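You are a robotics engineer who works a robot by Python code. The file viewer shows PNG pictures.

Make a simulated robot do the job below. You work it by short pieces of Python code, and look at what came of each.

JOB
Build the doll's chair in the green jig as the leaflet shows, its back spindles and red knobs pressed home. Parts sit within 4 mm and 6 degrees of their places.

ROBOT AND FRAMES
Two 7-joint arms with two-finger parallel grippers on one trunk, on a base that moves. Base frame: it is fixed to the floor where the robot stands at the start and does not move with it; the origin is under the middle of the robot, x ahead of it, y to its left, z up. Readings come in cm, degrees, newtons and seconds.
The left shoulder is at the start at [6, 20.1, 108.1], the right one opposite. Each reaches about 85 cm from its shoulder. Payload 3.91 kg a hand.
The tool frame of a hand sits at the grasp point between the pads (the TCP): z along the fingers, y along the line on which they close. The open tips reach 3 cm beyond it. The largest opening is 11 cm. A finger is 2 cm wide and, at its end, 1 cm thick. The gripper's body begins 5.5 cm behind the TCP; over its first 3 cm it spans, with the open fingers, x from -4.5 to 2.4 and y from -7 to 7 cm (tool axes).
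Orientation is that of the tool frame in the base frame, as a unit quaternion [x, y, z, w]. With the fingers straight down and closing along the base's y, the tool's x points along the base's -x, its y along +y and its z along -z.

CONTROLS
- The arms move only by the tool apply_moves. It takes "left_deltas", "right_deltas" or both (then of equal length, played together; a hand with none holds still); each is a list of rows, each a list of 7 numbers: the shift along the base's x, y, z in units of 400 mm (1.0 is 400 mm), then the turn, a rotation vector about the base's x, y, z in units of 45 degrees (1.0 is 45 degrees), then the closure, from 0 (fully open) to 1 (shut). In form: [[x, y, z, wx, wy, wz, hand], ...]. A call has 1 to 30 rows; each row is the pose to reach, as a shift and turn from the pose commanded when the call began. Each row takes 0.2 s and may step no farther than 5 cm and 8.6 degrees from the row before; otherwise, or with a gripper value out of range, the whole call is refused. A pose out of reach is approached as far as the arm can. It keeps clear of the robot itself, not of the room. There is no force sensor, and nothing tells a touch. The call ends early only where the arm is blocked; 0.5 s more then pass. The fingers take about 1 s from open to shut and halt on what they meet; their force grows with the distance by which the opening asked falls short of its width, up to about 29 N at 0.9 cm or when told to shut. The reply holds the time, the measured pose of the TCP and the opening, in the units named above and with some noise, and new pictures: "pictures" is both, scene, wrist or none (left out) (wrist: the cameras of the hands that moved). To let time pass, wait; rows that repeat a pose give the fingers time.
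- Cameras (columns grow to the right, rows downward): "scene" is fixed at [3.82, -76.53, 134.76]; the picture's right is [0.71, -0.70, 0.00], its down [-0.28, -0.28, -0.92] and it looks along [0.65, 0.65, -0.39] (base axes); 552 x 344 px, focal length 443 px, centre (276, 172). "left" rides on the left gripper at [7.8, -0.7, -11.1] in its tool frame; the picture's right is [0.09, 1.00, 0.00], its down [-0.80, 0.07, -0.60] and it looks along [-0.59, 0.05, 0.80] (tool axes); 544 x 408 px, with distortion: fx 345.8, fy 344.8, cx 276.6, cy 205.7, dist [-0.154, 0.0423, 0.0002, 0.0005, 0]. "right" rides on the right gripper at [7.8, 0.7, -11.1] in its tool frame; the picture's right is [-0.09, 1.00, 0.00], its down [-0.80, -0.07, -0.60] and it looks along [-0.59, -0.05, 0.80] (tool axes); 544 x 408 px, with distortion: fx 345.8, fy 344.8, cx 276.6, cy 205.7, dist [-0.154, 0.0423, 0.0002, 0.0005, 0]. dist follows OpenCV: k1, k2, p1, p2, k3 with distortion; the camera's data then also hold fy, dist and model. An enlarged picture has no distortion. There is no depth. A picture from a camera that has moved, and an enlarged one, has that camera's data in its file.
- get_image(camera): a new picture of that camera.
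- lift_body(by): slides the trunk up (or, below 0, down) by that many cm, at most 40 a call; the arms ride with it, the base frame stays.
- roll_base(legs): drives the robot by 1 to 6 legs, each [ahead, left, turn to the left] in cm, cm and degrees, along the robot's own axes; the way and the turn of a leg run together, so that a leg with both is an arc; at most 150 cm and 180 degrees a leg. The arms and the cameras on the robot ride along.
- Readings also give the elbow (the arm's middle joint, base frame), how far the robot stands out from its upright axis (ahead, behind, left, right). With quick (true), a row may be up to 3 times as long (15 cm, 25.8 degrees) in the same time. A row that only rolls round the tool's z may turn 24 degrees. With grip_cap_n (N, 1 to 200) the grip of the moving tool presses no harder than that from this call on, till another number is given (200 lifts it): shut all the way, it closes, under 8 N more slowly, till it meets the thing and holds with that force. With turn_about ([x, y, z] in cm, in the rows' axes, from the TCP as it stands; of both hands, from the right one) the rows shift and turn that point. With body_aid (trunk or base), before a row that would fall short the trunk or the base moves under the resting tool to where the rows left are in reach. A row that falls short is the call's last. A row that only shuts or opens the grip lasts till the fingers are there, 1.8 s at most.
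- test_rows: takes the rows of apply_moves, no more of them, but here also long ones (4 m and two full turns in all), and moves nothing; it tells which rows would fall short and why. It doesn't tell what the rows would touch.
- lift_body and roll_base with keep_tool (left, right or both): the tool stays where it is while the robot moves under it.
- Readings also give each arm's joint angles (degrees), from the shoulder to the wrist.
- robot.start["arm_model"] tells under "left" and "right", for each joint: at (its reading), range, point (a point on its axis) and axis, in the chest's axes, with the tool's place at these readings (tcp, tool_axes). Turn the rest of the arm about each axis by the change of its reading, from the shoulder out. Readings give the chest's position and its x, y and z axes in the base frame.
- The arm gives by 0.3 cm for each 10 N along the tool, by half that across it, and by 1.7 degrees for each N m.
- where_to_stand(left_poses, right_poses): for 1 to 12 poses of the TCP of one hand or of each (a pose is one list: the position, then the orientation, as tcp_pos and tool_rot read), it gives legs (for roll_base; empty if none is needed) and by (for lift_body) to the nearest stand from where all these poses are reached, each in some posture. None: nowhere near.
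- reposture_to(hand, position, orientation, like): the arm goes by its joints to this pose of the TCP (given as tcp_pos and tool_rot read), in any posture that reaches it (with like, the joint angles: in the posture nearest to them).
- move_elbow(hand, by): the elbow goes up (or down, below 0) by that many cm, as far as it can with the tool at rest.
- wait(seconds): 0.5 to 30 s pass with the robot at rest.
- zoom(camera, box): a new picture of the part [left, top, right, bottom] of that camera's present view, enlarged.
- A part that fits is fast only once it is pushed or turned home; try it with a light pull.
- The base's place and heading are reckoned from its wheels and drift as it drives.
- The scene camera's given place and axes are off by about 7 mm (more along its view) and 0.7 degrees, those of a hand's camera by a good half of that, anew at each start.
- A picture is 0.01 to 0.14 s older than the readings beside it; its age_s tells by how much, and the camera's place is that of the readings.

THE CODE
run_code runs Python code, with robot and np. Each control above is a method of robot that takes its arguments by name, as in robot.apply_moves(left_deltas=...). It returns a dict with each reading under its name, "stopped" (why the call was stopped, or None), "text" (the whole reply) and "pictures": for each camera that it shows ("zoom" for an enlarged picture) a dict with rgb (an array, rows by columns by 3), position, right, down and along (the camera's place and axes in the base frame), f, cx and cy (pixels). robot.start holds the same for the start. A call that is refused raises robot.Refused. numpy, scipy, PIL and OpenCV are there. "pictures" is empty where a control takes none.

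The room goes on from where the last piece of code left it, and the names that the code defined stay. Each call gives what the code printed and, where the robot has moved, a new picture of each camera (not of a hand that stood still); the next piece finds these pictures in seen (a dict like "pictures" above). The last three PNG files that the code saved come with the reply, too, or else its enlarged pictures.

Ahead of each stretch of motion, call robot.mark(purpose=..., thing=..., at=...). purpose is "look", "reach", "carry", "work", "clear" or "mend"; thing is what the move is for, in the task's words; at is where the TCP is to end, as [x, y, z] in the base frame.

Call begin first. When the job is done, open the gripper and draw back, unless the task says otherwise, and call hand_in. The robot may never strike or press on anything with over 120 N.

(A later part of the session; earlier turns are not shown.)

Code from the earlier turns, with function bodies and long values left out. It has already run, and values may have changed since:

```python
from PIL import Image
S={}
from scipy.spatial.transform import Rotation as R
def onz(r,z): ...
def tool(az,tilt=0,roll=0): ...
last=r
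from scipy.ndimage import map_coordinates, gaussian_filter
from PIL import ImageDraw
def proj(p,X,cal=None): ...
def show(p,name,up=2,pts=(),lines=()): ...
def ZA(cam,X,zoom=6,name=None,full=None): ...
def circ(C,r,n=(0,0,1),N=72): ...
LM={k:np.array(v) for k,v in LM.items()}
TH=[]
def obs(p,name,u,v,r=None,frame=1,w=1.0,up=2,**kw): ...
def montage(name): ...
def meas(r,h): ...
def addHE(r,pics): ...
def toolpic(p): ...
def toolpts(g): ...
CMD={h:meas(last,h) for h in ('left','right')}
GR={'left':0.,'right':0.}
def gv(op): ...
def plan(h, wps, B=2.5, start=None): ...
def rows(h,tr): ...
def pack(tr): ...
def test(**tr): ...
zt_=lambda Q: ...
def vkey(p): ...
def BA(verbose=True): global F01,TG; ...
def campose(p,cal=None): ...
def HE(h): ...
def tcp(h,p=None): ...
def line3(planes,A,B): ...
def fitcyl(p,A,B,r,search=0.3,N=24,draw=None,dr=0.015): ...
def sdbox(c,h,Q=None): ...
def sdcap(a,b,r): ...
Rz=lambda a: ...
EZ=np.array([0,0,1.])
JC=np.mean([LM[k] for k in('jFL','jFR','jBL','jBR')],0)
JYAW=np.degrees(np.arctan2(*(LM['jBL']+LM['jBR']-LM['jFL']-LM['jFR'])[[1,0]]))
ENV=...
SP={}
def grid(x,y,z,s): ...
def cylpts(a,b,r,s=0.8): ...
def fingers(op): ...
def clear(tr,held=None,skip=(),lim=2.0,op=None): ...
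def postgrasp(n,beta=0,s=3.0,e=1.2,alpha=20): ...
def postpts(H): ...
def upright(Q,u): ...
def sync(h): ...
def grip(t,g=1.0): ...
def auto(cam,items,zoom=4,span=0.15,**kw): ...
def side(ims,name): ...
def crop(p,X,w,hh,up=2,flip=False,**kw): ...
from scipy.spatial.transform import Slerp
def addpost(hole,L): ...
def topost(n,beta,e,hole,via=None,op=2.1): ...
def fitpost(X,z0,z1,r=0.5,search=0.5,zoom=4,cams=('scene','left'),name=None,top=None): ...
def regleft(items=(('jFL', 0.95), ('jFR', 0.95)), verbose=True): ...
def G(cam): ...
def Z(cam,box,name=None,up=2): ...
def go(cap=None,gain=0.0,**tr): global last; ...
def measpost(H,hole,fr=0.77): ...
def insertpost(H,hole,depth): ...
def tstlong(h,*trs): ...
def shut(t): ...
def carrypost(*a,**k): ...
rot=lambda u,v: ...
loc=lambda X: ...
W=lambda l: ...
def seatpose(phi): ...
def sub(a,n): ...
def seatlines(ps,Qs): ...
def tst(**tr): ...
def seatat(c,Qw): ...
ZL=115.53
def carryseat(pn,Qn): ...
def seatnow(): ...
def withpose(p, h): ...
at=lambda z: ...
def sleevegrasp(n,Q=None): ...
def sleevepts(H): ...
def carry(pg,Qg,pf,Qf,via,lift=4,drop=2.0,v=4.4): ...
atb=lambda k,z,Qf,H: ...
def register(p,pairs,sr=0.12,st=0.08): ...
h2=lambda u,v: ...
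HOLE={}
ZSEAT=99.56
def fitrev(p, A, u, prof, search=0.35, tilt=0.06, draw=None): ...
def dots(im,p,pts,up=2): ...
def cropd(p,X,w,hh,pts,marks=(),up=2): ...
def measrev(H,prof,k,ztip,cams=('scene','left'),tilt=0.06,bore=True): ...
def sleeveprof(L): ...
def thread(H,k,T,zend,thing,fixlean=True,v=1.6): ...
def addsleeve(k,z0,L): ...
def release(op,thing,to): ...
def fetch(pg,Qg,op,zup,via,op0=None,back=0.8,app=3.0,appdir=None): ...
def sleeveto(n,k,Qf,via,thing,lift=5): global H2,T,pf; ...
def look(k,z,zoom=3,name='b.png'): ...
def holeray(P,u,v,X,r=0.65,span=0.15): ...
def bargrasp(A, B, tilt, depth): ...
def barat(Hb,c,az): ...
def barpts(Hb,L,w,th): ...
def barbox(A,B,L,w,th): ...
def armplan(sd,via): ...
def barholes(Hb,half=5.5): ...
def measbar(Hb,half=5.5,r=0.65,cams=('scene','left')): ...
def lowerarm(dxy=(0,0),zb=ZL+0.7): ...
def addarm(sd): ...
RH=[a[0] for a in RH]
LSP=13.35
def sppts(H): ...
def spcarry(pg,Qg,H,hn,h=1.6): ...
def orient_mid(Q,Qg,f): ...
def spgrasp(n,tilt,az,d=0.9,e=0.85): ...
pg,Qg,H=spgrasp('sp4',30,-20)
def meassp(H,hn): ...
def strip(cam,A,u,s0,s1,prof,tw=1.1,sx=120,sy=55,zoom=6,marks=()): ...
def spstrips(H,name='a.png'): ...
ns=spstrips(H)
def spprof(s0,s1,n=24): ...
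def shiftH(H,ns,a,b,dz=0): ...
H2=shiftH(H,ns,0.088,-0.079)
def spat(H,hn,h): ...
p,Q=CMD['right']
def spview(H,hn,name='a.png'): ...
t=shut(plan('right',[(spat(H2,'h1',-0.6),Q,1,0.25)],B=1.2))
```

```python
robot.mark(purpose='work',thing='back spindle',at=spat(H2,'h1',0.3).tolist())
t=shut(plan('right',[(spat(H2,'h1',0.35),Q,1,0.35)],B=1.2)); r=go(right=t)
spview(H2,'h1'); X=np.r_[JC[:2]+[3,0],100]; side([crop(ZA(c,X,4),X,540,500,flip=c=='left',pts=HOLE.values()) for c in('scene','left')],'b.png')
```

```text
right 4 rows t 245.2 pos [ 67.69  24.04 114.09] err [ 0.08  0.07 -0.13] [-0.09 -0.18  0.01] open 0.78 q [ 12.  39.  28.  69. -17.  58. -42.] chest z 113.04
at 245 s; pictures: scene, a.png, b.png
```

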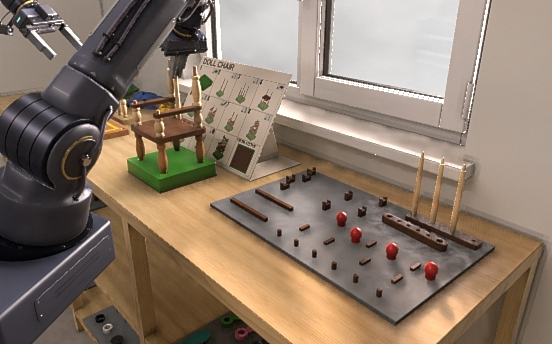

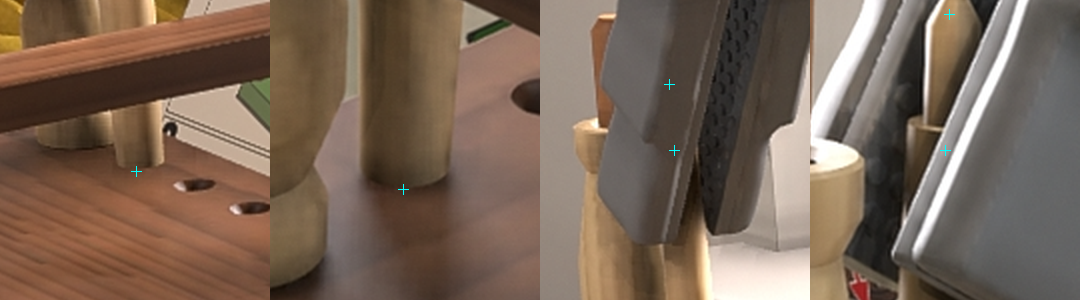

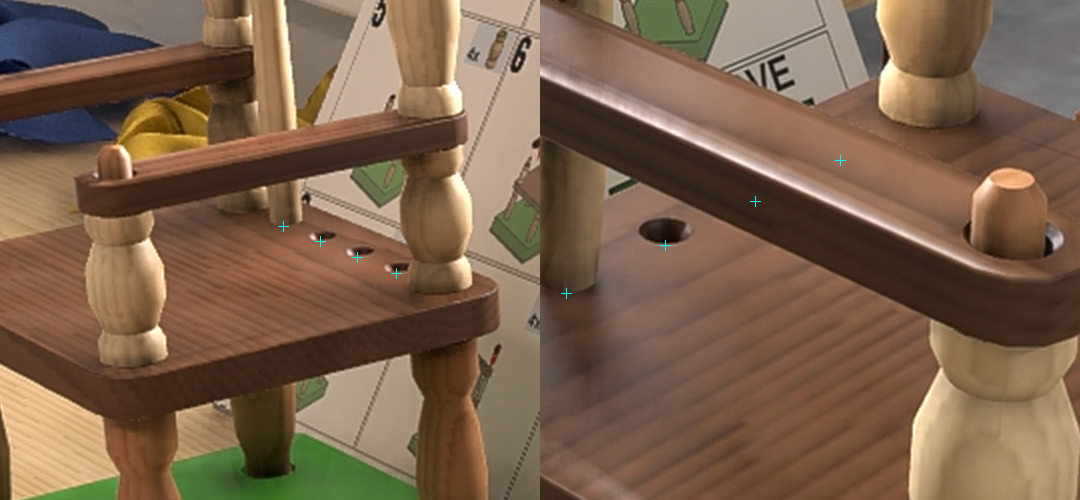

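```python
def addsp(hn): ENV['SP'+hn]=sdcap(HOLE[hn],HOLE[hn]+LSP*EZ,.55); ENV['SPt'+hn]=sdcap(HOLE[hn]+LSP*EZ,HOLE[hn]+(LSP+1.43)*EZ,.3)
def setdown(pz,op,thing):
    p,Q=CMD['right']; robot.mark(purpose='clear',thing=thing,at=list(map(float,pz)))
    return go(right=[((p+pz)/2,Q,1.),(pz,Q,1.),(pz,Q,1.),(pz,Q,gv(op))])
def spfetch(n,tilt,az,p,Q):
    pg,Qg,H=spgrasp(n,tilt,az); GR['right']=gv(2.0)
    t=plan('right',[(p-zt_(Q)*1.5+[0,0,2.5],Q,gv(2.0),2.2),(p+[2.5,-3,7.5],Q,gv(2.3)),([72,-3,119],orient_mid(Q,Qg,.3),gv(2.3)),(np.r_[77,pg[1]+7,110],orient_mid(Q,Qg,.88),gv(2.3)),(pg-zt_(Qg)*5,Qg,gv(2.3)),(pg-zt_(Qg)*3,Qg,gv(2.3),2.2),(pg,Qg,gv(2.3),1.3)],start=(p,Q))
    clear(t,lim=2,skip=(n,)); return t,pg,Qg,H
addsp('h1'); pz=spat(H2,'h1',0.0)
t,pg,Qg,H=spfetch('sp3',26,-18,pz,Q); n,txt=tst(right=grip(t)); print(n,txt)
if txt.startswith('every'):
    setdown(pz,2.0,'back spindle'); robot.mark(purpose='reach',thing='back spindle',at=pg.tolist()); r=go(right=grip(t))
    ENV.pop('sp3'); tC,pf,Qf=spcarry(pg,Qg,H,'h2',h=1.5); clear(tC[2:],sppts(H),lim=2,op=.9); low=[(pf-[0,0,1.6],Qf,1)]; clear(low,lim=2,op=2); print(tst(right=tC+low))
```

```text
clear: {('fing', 'PjBL'): (1.16, 0), ('fing', 'SjBL105'): (0.49, 0), ('fing', 'SPh1'): (0.34, 0), ('fing', 'SPth1'): (0.6, 0), ('fing', 'sp2'): (0.84, 23)}
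26 every row is in reach
right 4 rows t 246.5 pos [ 67.65  24.06 113.87] err [0.04 0.09 0.  ] [-0.05  0.12 -0.02] open 1.98 q [ 12.  39.  28.  69. -17.  58. -42.] chest z 113.04
right 26 rows t 253.1 pos [ 82.78 -47.15 102.47] err [ 0.05  0.08 -0.03] [0.05 0.16 0.03] open 0.78 q [ 63.  47.  -2.  37.   0.  53. -16.] chest z 113.12
clear: {('fing', 'sp2'): (1.9, 1), ('held', 'sp2'): (1.56, 1), ('fing', 'SPth1'): (0.92, 21), ('fing', 'SPh1'): (0.72, 21), ('held', 'seat'): (0.51, 21), ('held', 'SPh1'): (1.25, 20), ('held', 'SPth1'): (1.5, 20)}
clear: {('fing', 'SPh1'): (0.96, 0), ('fing', 'SPth1'): (1.61, 0)}
(25, 'every row is in reach')
at 253 s; pictures: scene, right
```

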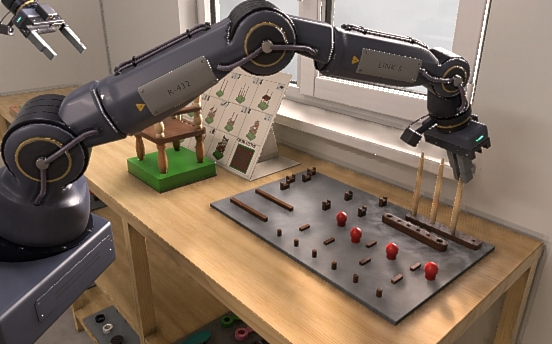

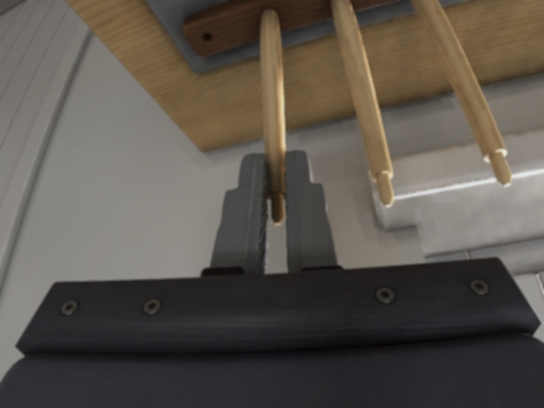

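```python
H['bot']=H['bot']+tool(JYAW+90,H['tilt']).inv().apply([0.09,0,0])
tC,pf,Qf=spcarry(pg,Qg,H,'h2',h=1.5)
robot.mark(purpose='carry',thing='back spindle',at=pf.tolist()); r=go(right=tC); ns=spstrips(H)
```

```text
right 24 rows t 259.0 pos [ 67.42  21.65 115.45] err [-0.08 -0.05  0.01] [-0.05 -0.15 -0.29] open 0.78 q [ 12.  36.  27.  69. -19.  63. -41.] chest z 113.02
[ 67.64  22.65 101.06] [array([ 0.84, -0.55, -0.  ]), array([-0.77, -0.64, -0.  ])]
at 259 s; pictures: scene, right, a.png
```

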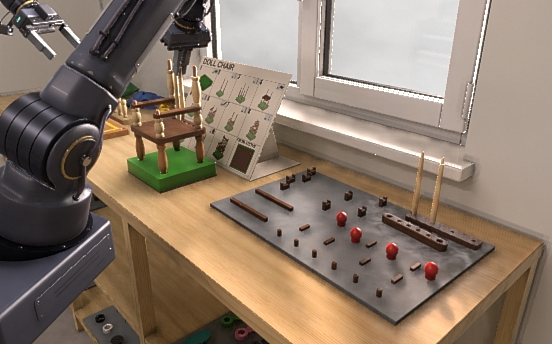

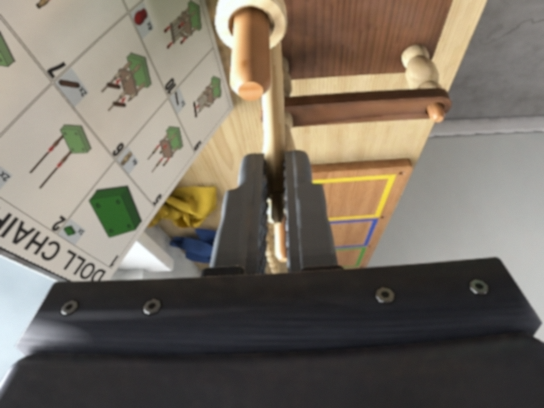

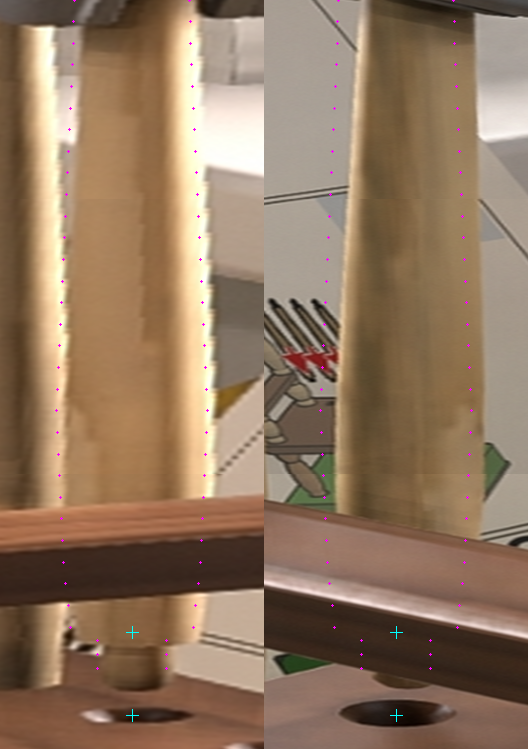

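```python
def fixsp(H,ns,hn,pin,hole,lean,dz=0):
    # pin, hole: offsets in cm along the two strips; lean in degrees
    p,Q=CMD['right']; M=np.array([ns[0][:2],ns[1][:2]]); d=np.linalg.solve(M,pin); dh=np.linalg.solve(M,hole); l=np.linalg.solve(M,np.radians(lean))
    F=p+Q.apply(H['bot']); u=Q.apply(H['u'])+[l[0],l[1],0]; u/=np.linalg.norm(u); F2=F+[d[0],d[1],dz]+0.8*np.r_[l,0]
    HOLE[hn]=np.r_[F[:2]+dh,ZSEAT]; print('pin',d,'hole',HOLE[hn],'lean',np.degrees(l))
    return dict(H,bot=Q.inv().apply(F2-p),u=Q.inv().apply(u))
def sppress(H,hn):
    p,Q=CMD['right']; Qf=upright(Q,H['u']); at=lambda h:HOLE[hn]+h*EZ-Qf.apply(H['bot'])
    robot.mark(purpose='work',thing='back spindle',at=at(0).tolist())
    r=go(right=shut(plan('right',[(at(1.05),Qf,1,0.25,0.4),(at(0.2),Qf,1,0.3),(at(-0.6),Qf,1,0.25)],B=1.5))); spview(H,hn,'a.png'); return at,Qf
def sppull(at,Qf,H,hn):
    robot.mark(purpose='work',thing='back spindle',at=at(0.3).tolist())
    r=go(right=shut(plan('right',[(at(0.35),Qf,1,0.35)],B=1.2))); spview(H,hn,'b.png')
    X=np.r_[JC[:2]+[5,0],100]; side([crop(ZA(c,X,5),X,540,400,flip=c=='left',pts=HOLE.values()) for c in('scene','left')],'c.png')
H2=fixsp(H,ns,'h2',(0.042,0.065),(0.037,0.02),(0.15,0.55),-0.05)
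at,Qf=sppress(H2,'h2')
```

```text
pin [-0.01 -0.09] hole [67.66 22.6  99.56] lean [-0.21 -0.6 ]
right 10 rows t 261.1 pos [ 67.49  21.85 113.95] err [-0.08 -0.06  0.55] [ 0.36 -0.17 -0.29] open 0.78 q [ 12.  38.  27.  69. -19.  62. -41.] chest z 113.17
at 261 s; pictures: scene, right, a.png
```

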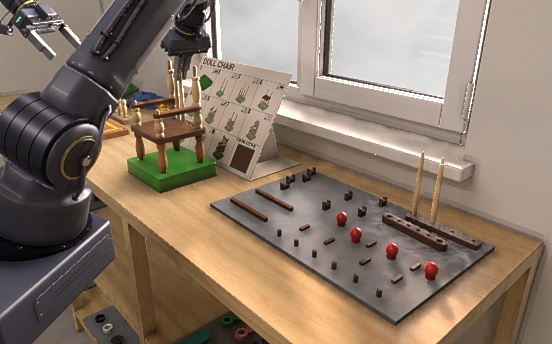

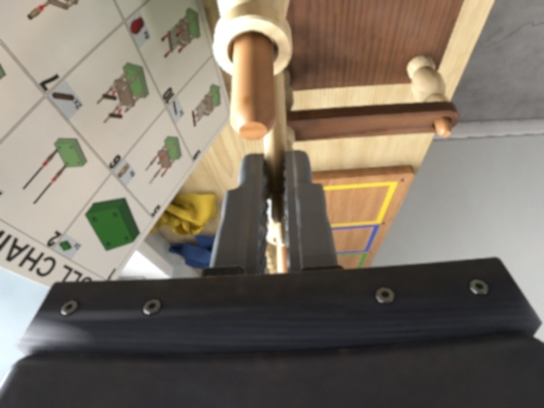

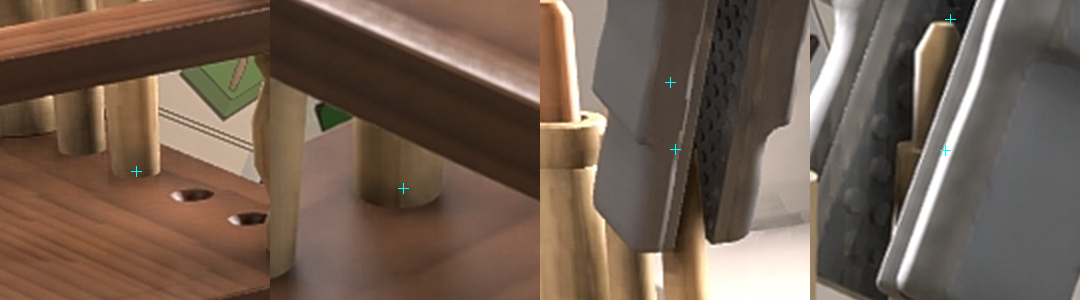

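```python
sppull(at,Qf,H2,'h2')
```

```text
right 4 rows t 262.4 pos [ 67.65  21.84 114.24] err [ 0.07 -0.07 -0.11] [ 0.15 -0.21 -0.32] open 0.78 q [ 12.  37.  27.  69. -19.  62. -41.] chest z 113.22
at 262 s; pictures: scene, right, b.png, c.png
```

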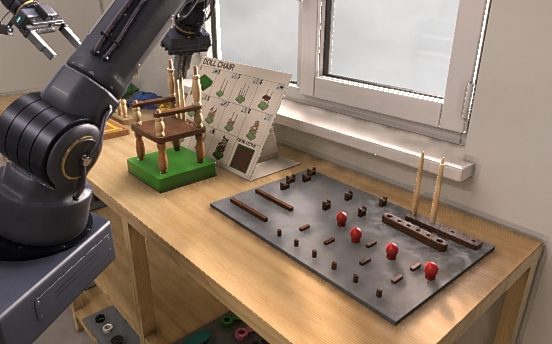

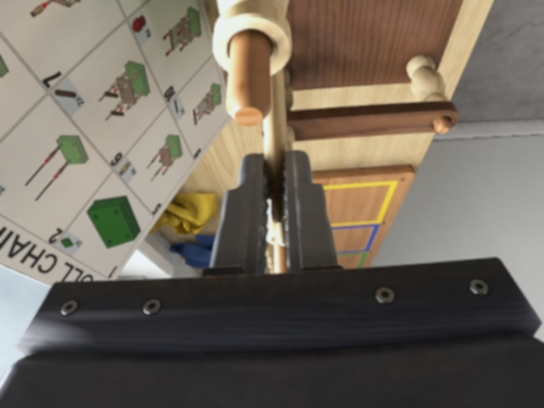

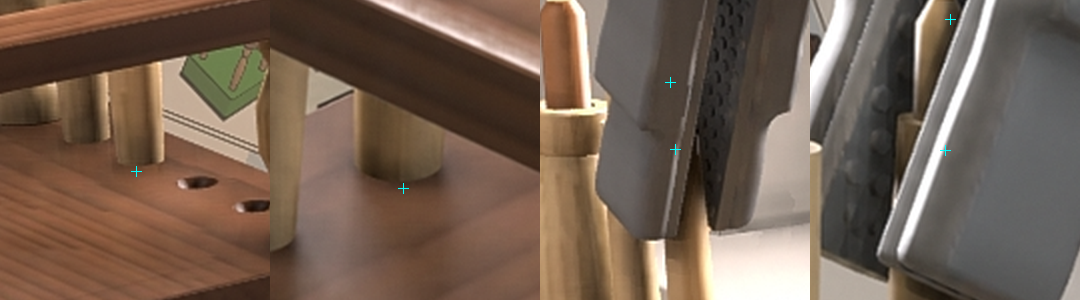

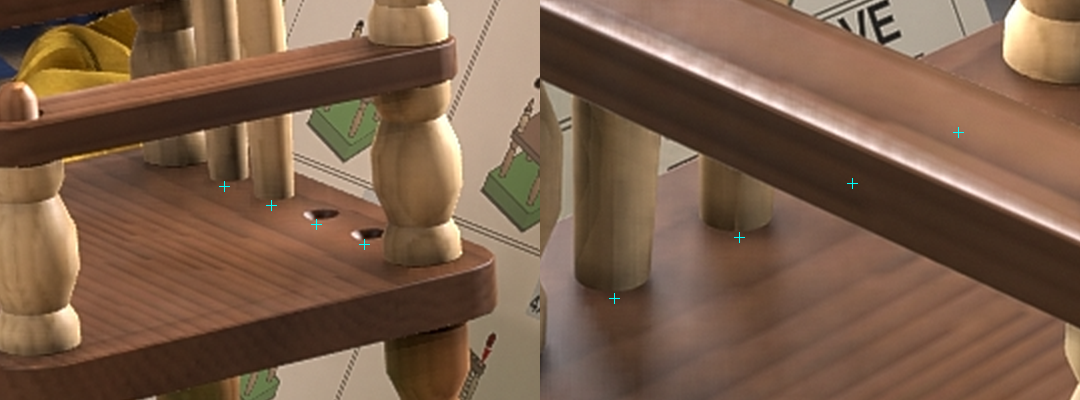

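```python
def nextsp(prev,n,tilt,az,hn):
    global t,pg,Qg,H,ns
    addsp(prev); pz=at(0.0)
    t,pg,Qg,H=spfetch(n,tilt,az,pz,Qf); n_,txt=tst(right=grip(t)); print(n_,txt)
    if not txt.startswith('every'): return
    setdown(pz,2.0,'back spindle'); robot.mark(purpose='reach',thing='back spindle',at=pg.tolist()); r=go(right=grip(t)); ENV.pop(n)
    H['bot']=H['bot']+tool(JYAW+90,H['tilt']).inv().apply([0.09,-0.04,0])
    tC,pf,Qf2=spcarry(pg,Qg,H,hn,h=1.5); clear(tC[2:],sppts(H),lim=1.5,op=.9); low=[(pf-[0,0,1.6],Qf2,1)]; clear(low,lim=2,op=0.9); n_,txt=tst(right=tC+low); print(n_,txt)
    return (tC,pf) if txt.startswith('every') and 0.6<last['right_opening']<1 else None
o=nextsp('h2','sp2',22,-15,'h3')
```

```text
clear: {('fing', 'SPh1'): (0.86, 0), ('fing', 'SPth1'): (1.3, 0), ('fing', 'SPh2'): (0.41, 0), ('fing', 'SPth2'): (0.66, 0), ('fing', 'sp1'): (0.92, 22)}
25 every row is in reach
right 4 rows t 263.7 pos [ 67.6   21.91 114.  ] err [ 0.02  0.   -0.  ] [-0.12 -0.27 -0.27] open 2.0 q [ 12.  38.  26.  69. -20.  62. -41.] chest z 113.23
right 25 rows t 270.1 pos [ 83.21 -42.92 102.56] err [ 0.03 -0.06  0.01] [ 0.12 -0.04  0.02] open 0.8 q [ 60.  45.  -1.  39.  -4.  56. -14.] chest z 113.01
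clear: {('fing', 'SPh2'): (0.6, 20), ('fing', 'SPth2'): (0.82, 19), ('held', 'seat'): (0.51, 20), ('held', 'SPh2'): (1.2, 19), ('held', 'SPth2'): (1.45, 19)}
clear: {('fing', 'PjBR'): (1.9, 0), ('fing', 'SPh2'): (0.57, 0), ('fing', 'SPth2'): (1.28, 0)}
24 every row is in reach
at 270 s; pictures: scene, right
```

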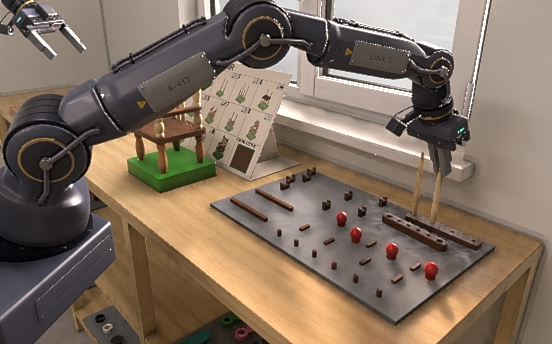

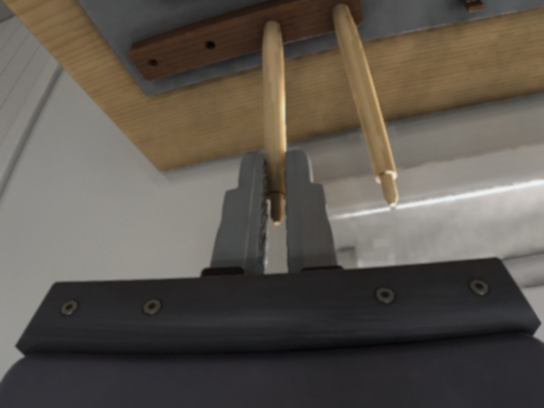

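```python
tC,pf=o; robot.mark(purpose='carry',thing='back spindle',at=pf.tolist()); r=go(right=tC); ns=spstrips(H)
def refstrip(hn,name='b.png'):
    side([strip(c,HOLE[hn],EZ,-0.6,13.35+1.6,spprof(0.1,13.3,30),marks=[0,LSP],sy=48)[0] for c in('scene','left')],name)
refstrip('h2')
```

```text
right 23 rows t 275.8 pos [ 67.3   19.45 115.38] err [-0.06 -0.04 -0.12] [-0.28  0.07 -0.32] open 0.8 q [ 12.  35.  26.  69. -20.  67. -41.] chest z 113.1
[ 67.49  20.25 101.06] [array([ 0.83, -0.55,  0.  ]), array([-0.79, -0.61,  0.  ])]
at 276 s; pictures: scene, right, a.png, b.png
```

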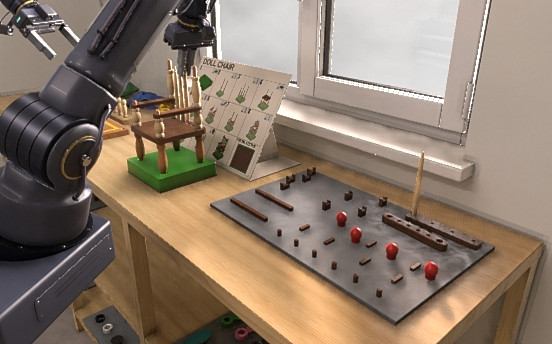

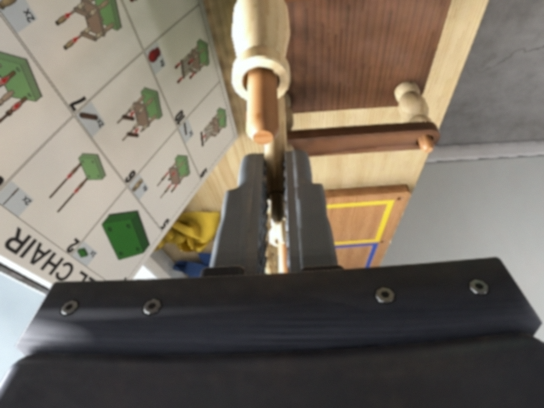

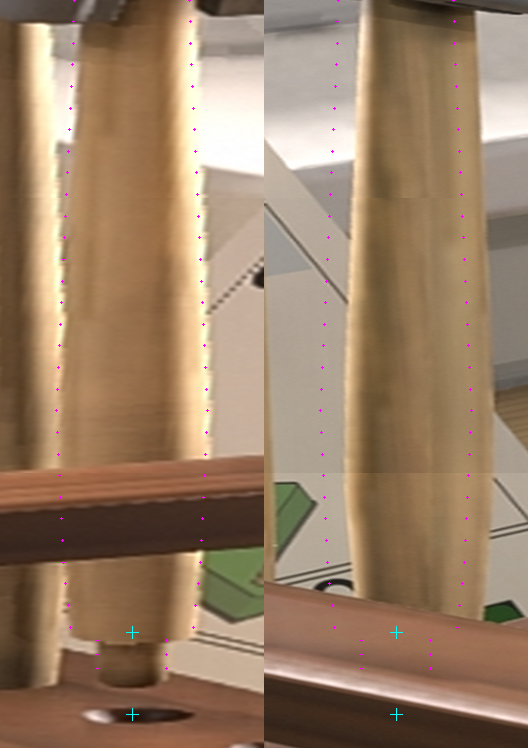

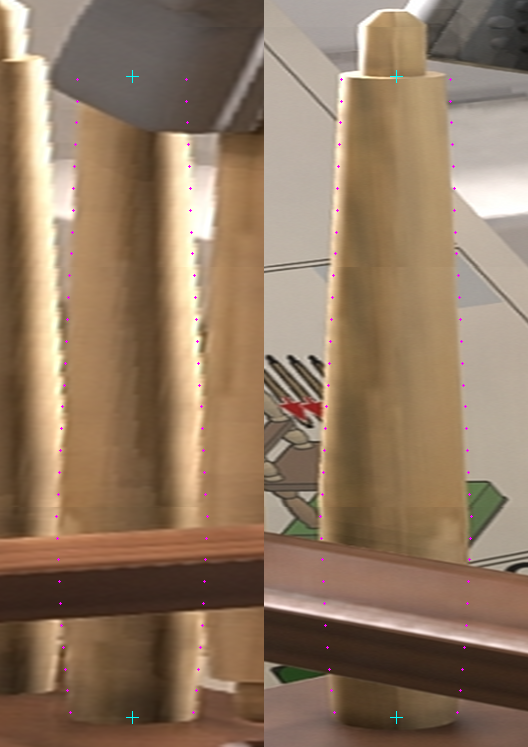

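```python
H2=fixsp(H,ns,'h3',(0.0,0.22),(0.05,-0.005),(0.3,-0.2),-0.03)
at,Qf=sppress(H2,'h3')
```

```text
pin [-0.13 -0.19] hole [67.53 20.22 99.56] lean [ 0.31 -0.07]
right 10 rows t 277.9 pos [ 67.38  19.56 114.03] err [-0.06 -0.1   0.59] [-0.06  0.35 -0.37] open 0.8 q [ 12.  36.  26.  70. -21.  65. -41.] chest z 113.14
at 278 s; pictures: scene, right, a.png
```

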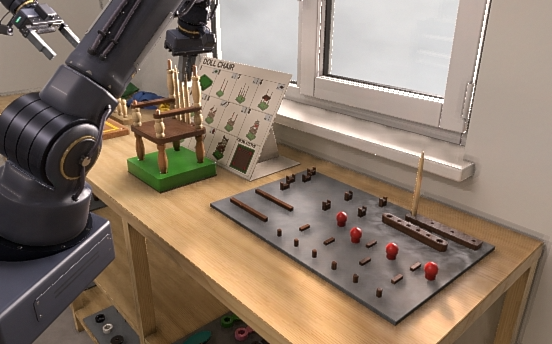

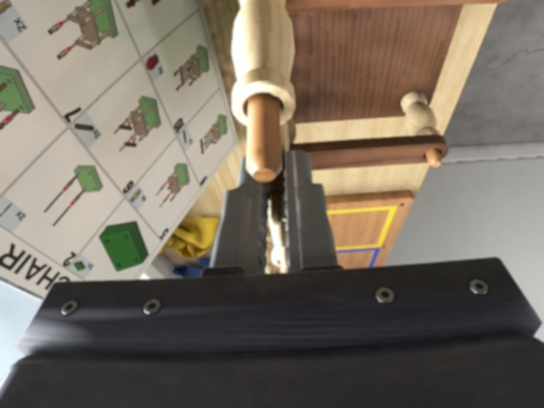

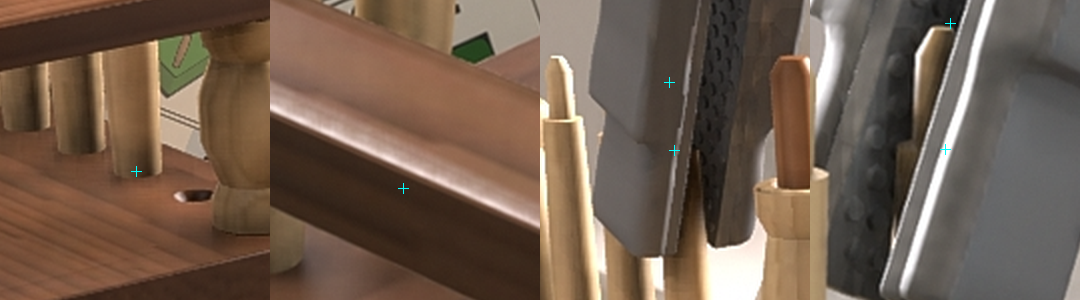

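```python
sppull(at,Qf,H2,'h3')
```

```text
right 4 rows t 279.1 pos [ 67.44  19.63 114.36] err [ 0.01 -0.03 -0.03] [-0.25  0.19 -0.39] open 0.8 q [ 12.  36.  26.  70. -21.  66. -41.] chest z 113.11
at 279 s; pictures: scene, right, b.png, c.png
```

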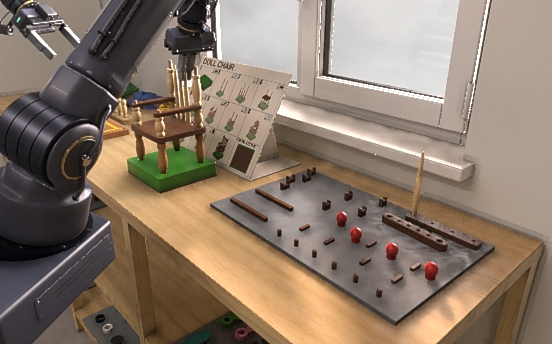

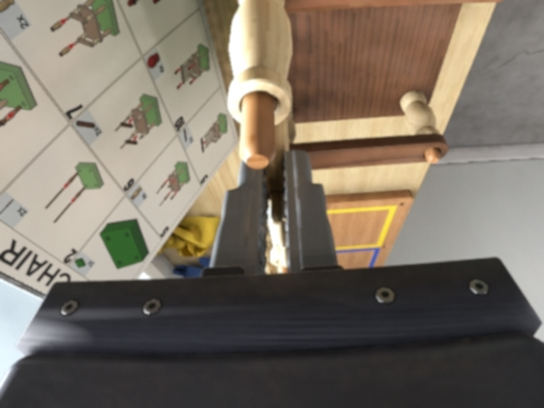

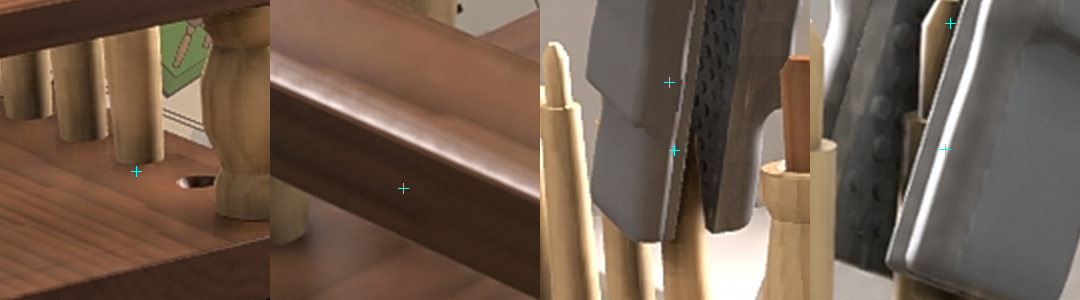

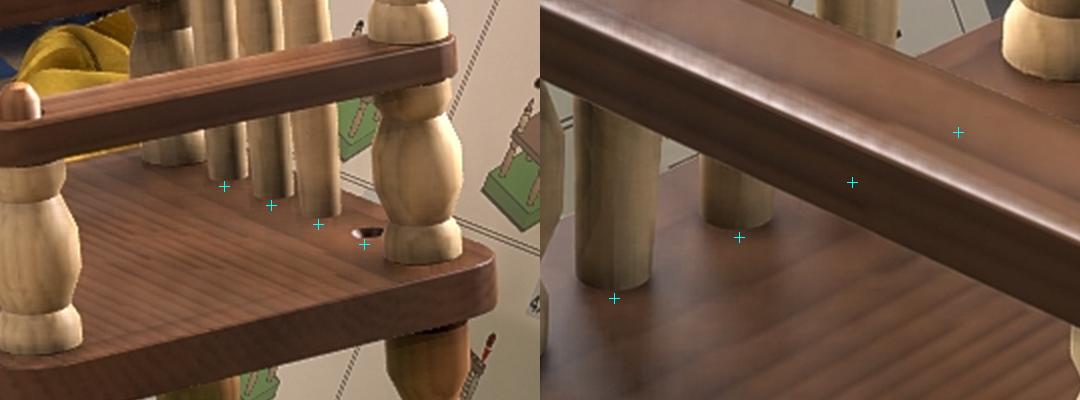

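```python
def spcarry(pg,Qg,H,hn,h=1.6):
    Qf=tool(JYAW+90,H['tilt']); pf=HOLE[hn]+h*EZ-Qf.apply(H['bot']); sl=Slerp([0,1],R.concatenate([Qg,Qf]))
    t=shut(plan('right',[(pg+[0,0,4],Qg,1,1.8),(np.r_[76,pg[1]+12,112],sl(.3),1),([73,2,119],sl(.85),1),(pf+[4.6,-0.3,2.5],Qf,1,3.5),(pf+[0,0,1],Qf,1,1.4),(pf,Qf,1,0.8)],start=(pg,Qg)))
    return t,pf,Qf
def spgrasp(n,tilt,az,d=0.8,e=0.85):
    X=SP[n]; Q=tool(az,tilt); p=X-d*EZ-(3-e)*zt_(Q)
    return p,Q,dict(bot=Q.inv().apply(X-LSP*EZ-p),u=Q.inv().apply(EZ),L=LSP,tilt=tilt)
HOLE['h4']=HOLE['h3']+[-0.14,-2.396,0]
o=nextsp('h3','sp1',15,-18,'h4')
```

```text
clear: {('fing', 'SPh2'): (0.81, 0), ('fing', 'SPth2'): (1.23, 1), ('fing', 'SPh3'): (0.4, 0), ('fing', 'SPth3'): (0.64, 0), ('fing', 'PjBR'): (1.77, 3)}
24 every row is in reach
right 4 rows t 280.6 pos [ 67.32  19.61 114.08] err [-0.12 -0.05  0.05] [-0.03 -0.03  0.21] open 1.99 q [ 12.  36.  26.  70. -21.  65. -42.] chest z 113.12
right 24 rows t 287.0 pos [ 83.79 -38.32 102.79] err [-0.    0.04  0.07] [0.12 0.32 0.23] open 0.82 q [53. 48. -4. 34. -8. 67. -5.] chest z 113.16
clear: {('fing', 'PjBR'): (0.67, 22), ('fing', 'SPth3'): (0.89, 19), ('held', 'SjBR99'): (0.81, 22), ('held', 'AR'): (0.93, 19), ('held', 'SjBR105'): (0.81, 22), ('fing', 'SjBR105'): (0.66, 22), ('fing', 'SPh3'): (0.7, 22), ('held', 'SPh3'): (1.25, 21), ('held', 'PjBR'): (1.48, 22), ('held', 'seat'): (0.51, 22)}
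clear: {('fing', 'PjBR'): (0.28, 0), ('fing', 'SjBR105'): (0.25, 0), ('fing', 'SPh3'): (0.68, 0), ('fing', 'SPth3'): (1.28, 0)}
26 every row is in reach
at 287 s; pictures: scene, right
```

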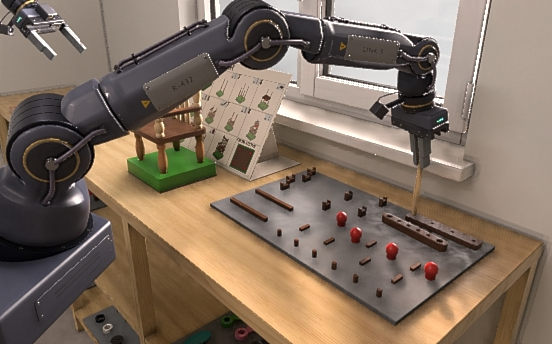

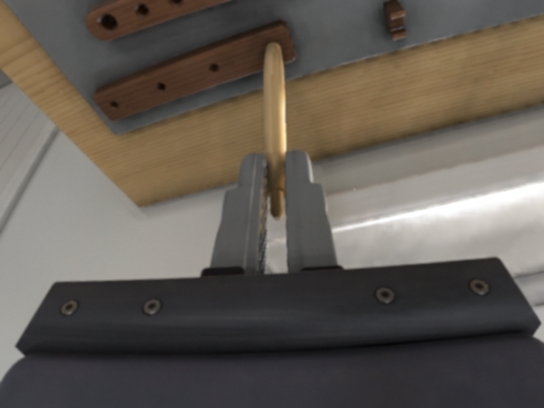

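```python
S['R10']=withpose(Z('right',[60,0,260,150]),'right')
tC,pf=o; robot.mark(purpose='carry',thing='back spindle',at=pf.tolist()); r=go(right=tC); ns=spstrips(H); refstrip('h3')
X=np.r_[HOLE['h4'][:2],114]; side([crop(ZA(c,X,5),X,540,600,flip=c=='left') for c in('scene','left')],'c.png')
```

```text
right 25 rows t 293.1 pos [ 67.32  17.34 115.64] err [ 0.05  0.03 -0.04] [-0.31  0.13 -0.3 ] open 0.82 q [ 10.  35.  24.  67. -24.  74. -40.] chest z 112.95
[ 67.39  17.82 101.06] [array([ 0.83, -0.56, -0.  ]), array([-0.81, -0.59, -0.  ])]
at 293 s; pictures: scene, right, a.png, b.png, c.png
```

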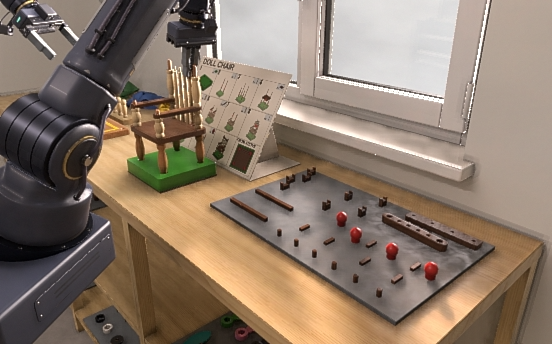

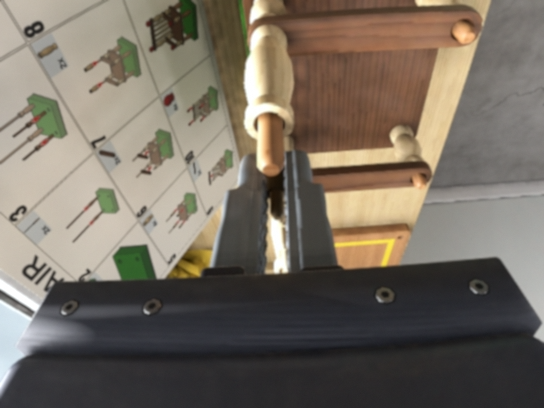

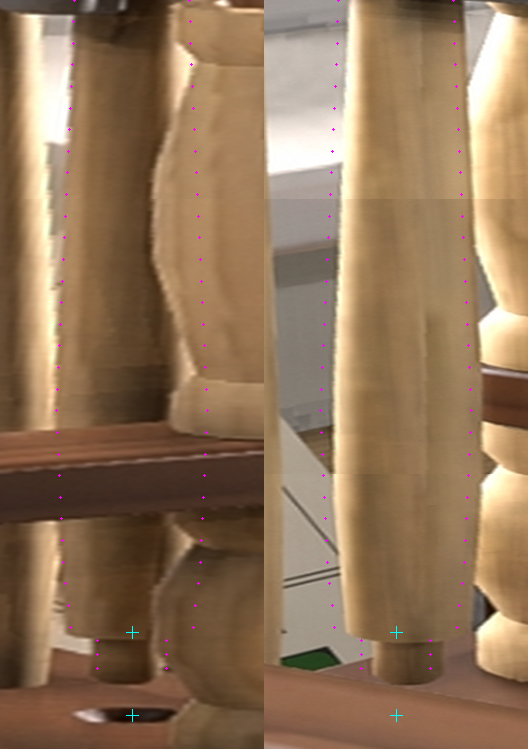

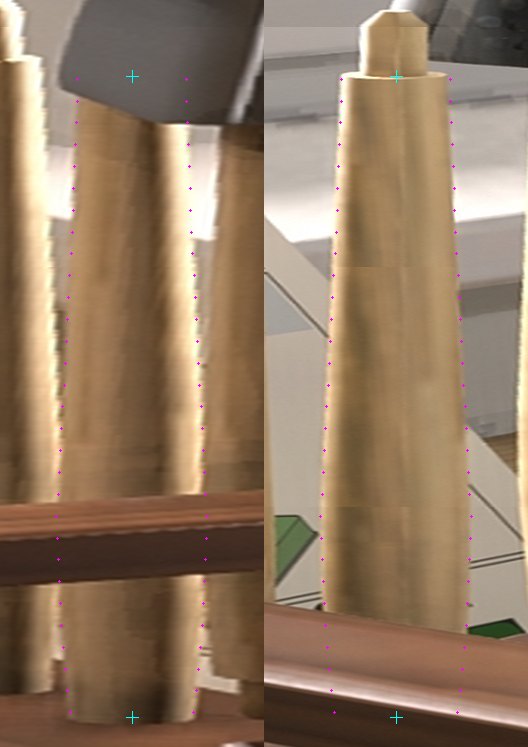

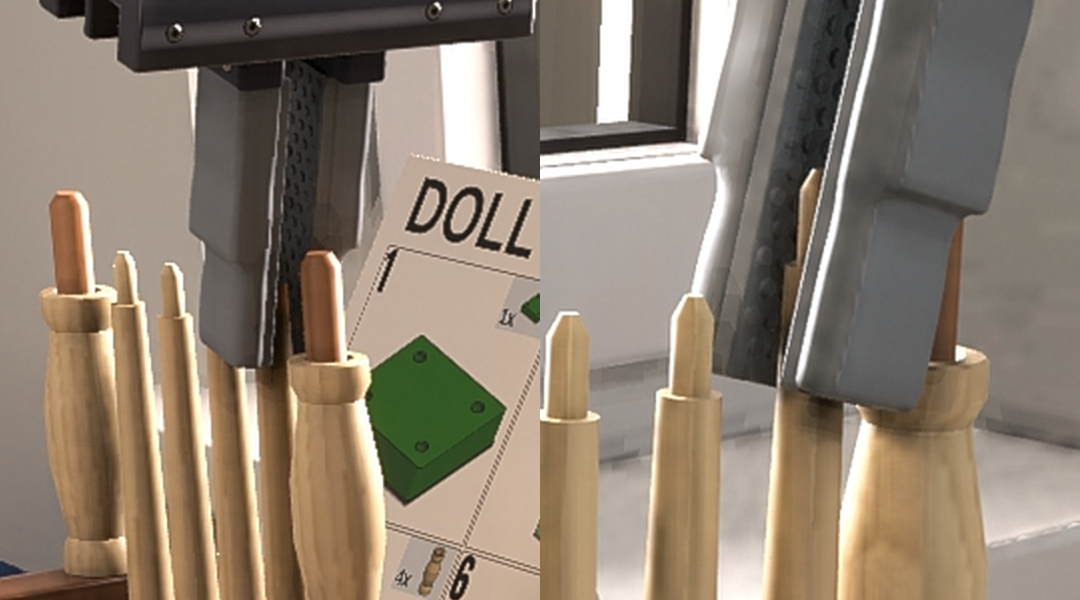

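```python
H2=fixsp(H,ns,'h4',(-0.05,0.10),(-0.012,-0.015),(0.2,-0.08),-0.02)
at,Qf=sppress(H2,'h4')
```

```text
pin [-0.09 -0.04] hole [67.39 17.84 99.56] lean [ 0.17 -0.1 ]
right 10 rows t 295.2 pos [ 67.37  17.43 114.09] err [0.05 0.03 0.48] [-0.12  0.19 -0.23] open 0.82 q [ 10.  36.  24.  69. -24.  72. -40.] chest z 113.01
at 295 s; pictures: scene, right, a.png
```

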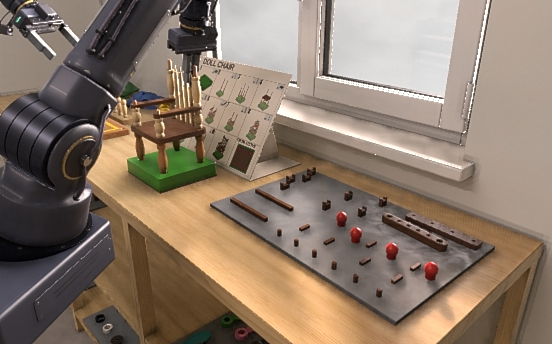

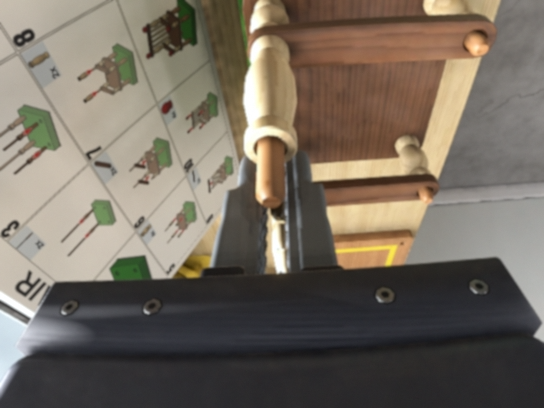

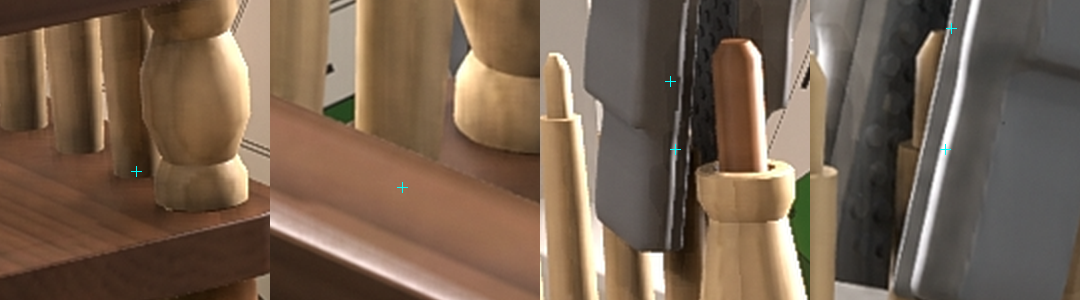

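```python
sppull(at,Qf,H2,'h4')
S['rail']=ZA('scene',(RH[0]+RH[1])/2,6); show(S['rail'],'a.png',lines=[circ(X,.68) for X in RH])
```

```text
right 4 rows t 296.5 pos [ 67.24  17.31 114.43] err [-0.07 -0.09 -0.13] [-0.41  0.14 -0.31] open 0.82 q [ 10.  35.  24.  68. -24.  72. -40.] chest z 113.07
at 296 s; pictures: scene, right, b.png, c.png, a.png
```

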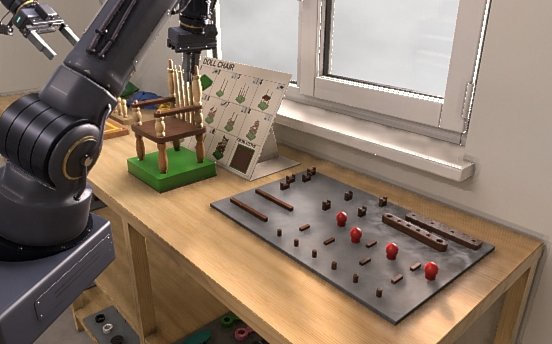

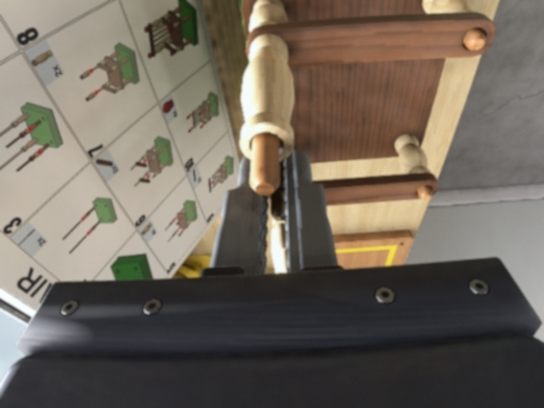

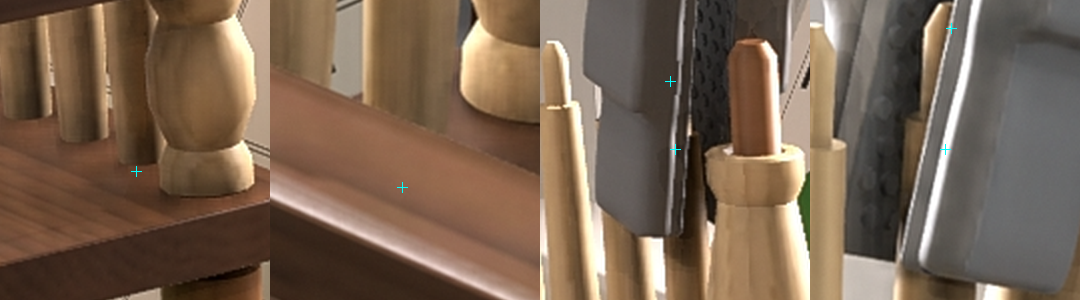

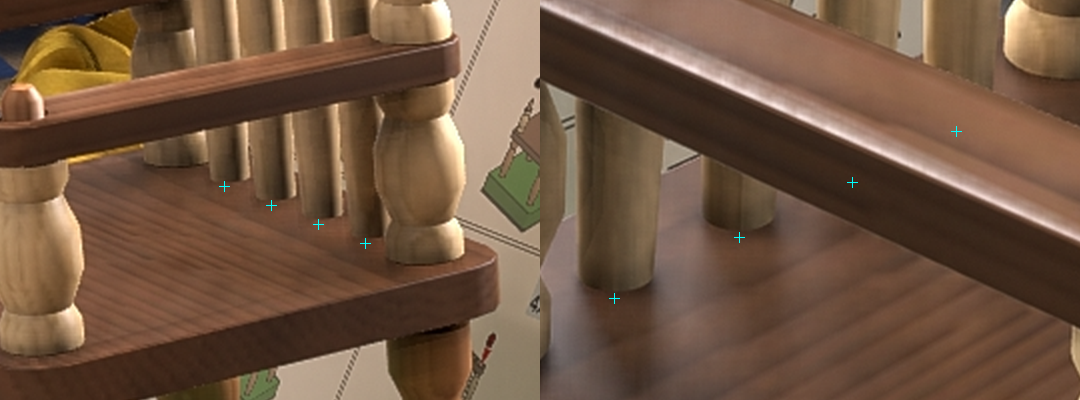

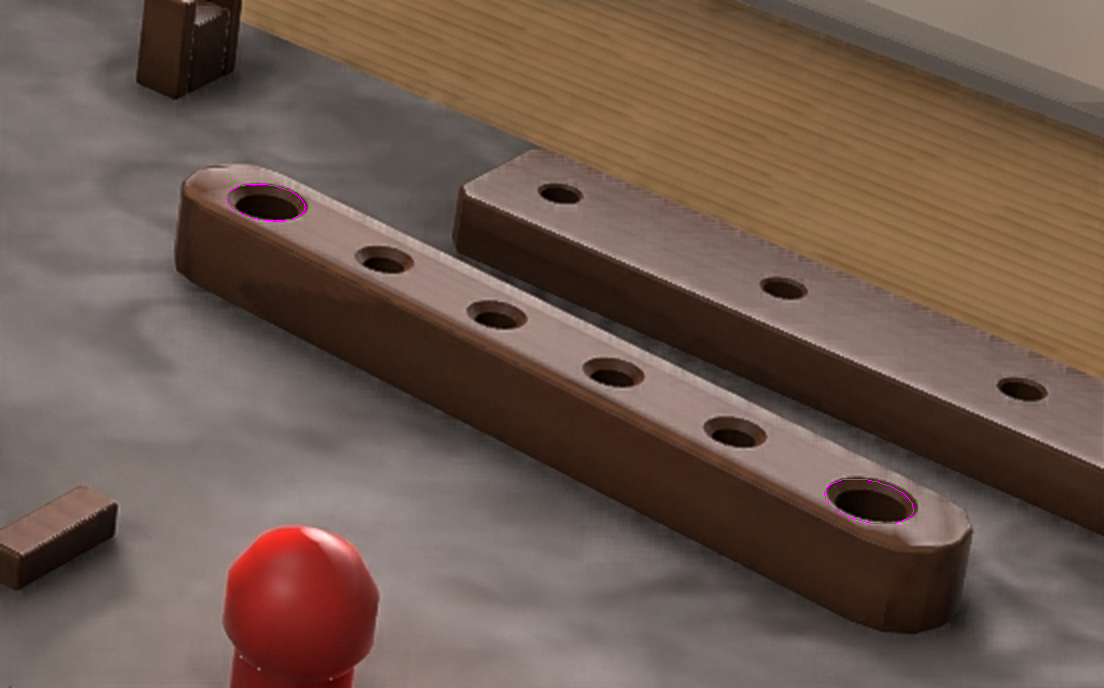

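```python
addsp('h4'); pz=at(0.0); Q=Qf
rs=[]
for X in RH:
    u,v=(proj(S['rail'],X)[0]+.5)*2-.5; rs.append(holeray(S['rail'],u,v,X,0.68))
TH.clear(); RH=[onz(r_,88.46) for r_ in rs]; print(RH,np.linalg.norm(RH[0]-RH[1])); ENV.pop('rail'); TR=1.6
ENV['rack']=sdbox([83.65,-45.35,87.4],[1.25,8.5,.6],Rz(-4.7))
pg,Qg,Hb=bargrasp(RH[1],RH[0],-5,1.15); print(pg); GR['right']=gv(2.0)
t=plan('right',[(pz+[0,0,3],Q,gv(2.0),1.6),(pz+[1,-1,8],Q,gv(2.5)),([72,0,119],orient_mid(Q,Qg,.3),gv(3.4)),([77,-36,102],orient_mid(Q,Qg,.9),gv(3.4)),(pg-zt_(Qg)*6,Qg,gv(3.4)),(pg-zt_(Qg)*3,Qg,gv(3.4),2.2)],start=(pz,Q))
t1=plan('right',[(pg,Qg,gv(3.4),1.2)],start=t[-1][:2],B=1.5); clear(t+[(pg,Qg,gv(3.4))],lim=2)
cB=(LM['jBL']+LM['jBR'])/2; pf,Qf2=barat(Hb,[cB[0],cB[1],ZL+0.6+TR],JYAW+90); tC=carry(pg,Qg,pf,Qf2,[[74,-22,109],[69,3,121]],lift=4,drop=1.3)
clear(tC[2:],barpts(Hb,14.8,2.2,TR),lim=3,op=2.2); low=[(pf-[0,0,3.2],Qf2,1)]; clear(low,lim=3,op=3.4); print(tst(right=t+t1)); print(tst(right=sub(t,8)+[(pg,Qg,1)]+sub(tC,19)+low))
```

```text
[array([ 79.51, -35.39,  88.46]), array([ 77.7 , -47.66,  88.46])] 12.398985645398724
[ 78.64 -41.27  90.3 ]
clear: {('fing', 'PjBR'): (0.83, 0), ('fing', 'SjBR105'): (0.67, 0), ('fing', 'SPh3'): (0.9, 0), ('fing', 'SPth3'): (1.16, 1), ('fing', 'SPh4'): (0.4, 0), ('fing', 'SPth4'): (0.65, 0), ('fing', 'table'): (1.07, 22), ('fing', 'tray'): (0.37, 22), ('fing', 'rack'): (1.33, 22)}
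clear: {('held', 'PjBR'): (0.6, 19), ('fing', 'PjBR'): (2.31, 15), ('held', 'PjBL'): (0.6, 19), ('held', 'SPth1'): (1.79, 19), ('held', 'SPth2'): (1.79, 19), ('held', 'SPth3'): (1.79, 19), ('held', 'SPth4'): (1.79, 19), ('fing', 'SPth2'): (2.28, 19), ('fing', 'SPth3'): (2.45, 19)}
clear: {('fing', 'SPh1'): (2.59, 0), ('fing', 'SPth1'): (2.73, 0), ('fing', 'SPh2'): (1.17, 0), ('fing', 'SPth2'): (1.35, 0), ('fing', 'SPh3'): (1.23, 0), ('fing', 'SPth3'): (1.35, 0), ('fing', 'SPh4'): (2.58, 0), ('fing', 'SPth4'): (2.77, 0)}
(26, 'every row is in reach')
(29, 'every row is in reach')
at 296 s; pictures: scene
```

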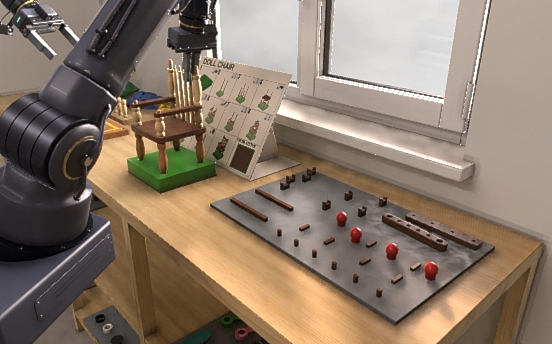

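```python
GR['right']=gv(2.0)
t=plan('right',[(pz+[0,0,3],Q,gv(2.0),1.6),(pz+[1,-1,8],Q,gv(2.5)),([72,0,119],orient_mid(Q,Qg,.3),gv(3.4)),([77,-36,102],orient_mid(Q,Qg,.9),gv(3.4)),(pg-zt_(Qg)*6,Qg,gv(3.4)),(pg-zt_(Qg)*2.5,Qg,gv(3.4),2.2),(pg,Qg,gv(3.4),1.1)],start=(pz,Q))
n,txt=tst(right=grip(t)); print(n,txt)
if txt.startswith('every'):
    setdown(pz,2.0,'back spindle'); robot.mark(purpose='reach',thing='top rail',at=pg.tolist()); r=go(right=grip(t))
    P=withpose(Z('right',[130,0,420,300]),'right'); show(P,'a.png',lines=[circ(X,.68) for X in barholes(Hb,6.195)]+[circ(X,.48) for X in barholes(Hb,3.6)+barholes(Hb,1.2)])
    P=ZA('scene',pg-[0,0,1],5); show(P,'b.png',lines=[circ(X,.68) for X in barholes(Hb,6.195)])
    tp=[np.r_[LM[k][:2],ZL] for k in('jBL','jBR')]+[HOLE[h]+(LSP+1.43)*EZ for h in HOLE]; X=np.mean(tp,0)
    side([crop(ZA(c,X,5),X,540,330,flip=c=='left',pts=tp) for c in('scene','left')],'c.png')
```

```text
25 every row is in reach
right 4 rows t 297.8 pos [ 67.26  17.35 114.24] err [-0.05 -0.05  0.03] [-0.09  0.2  -0.37] open 2.0 q [ 10.  36.  24.  69. -24.  72. -40.] chest z 113.07
right 25 rows t 304.3 pos [ 78.55 -41.24  90.29] err [-0.09  0.02 -0.01] [0.07 0.07 0.  ] open 2.14 q [  61.   60.   10.   30.  -25.   72. -102.] chest z 113.05
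at 304 s; pictures: scene, right, a.png, b.png, c.png
```

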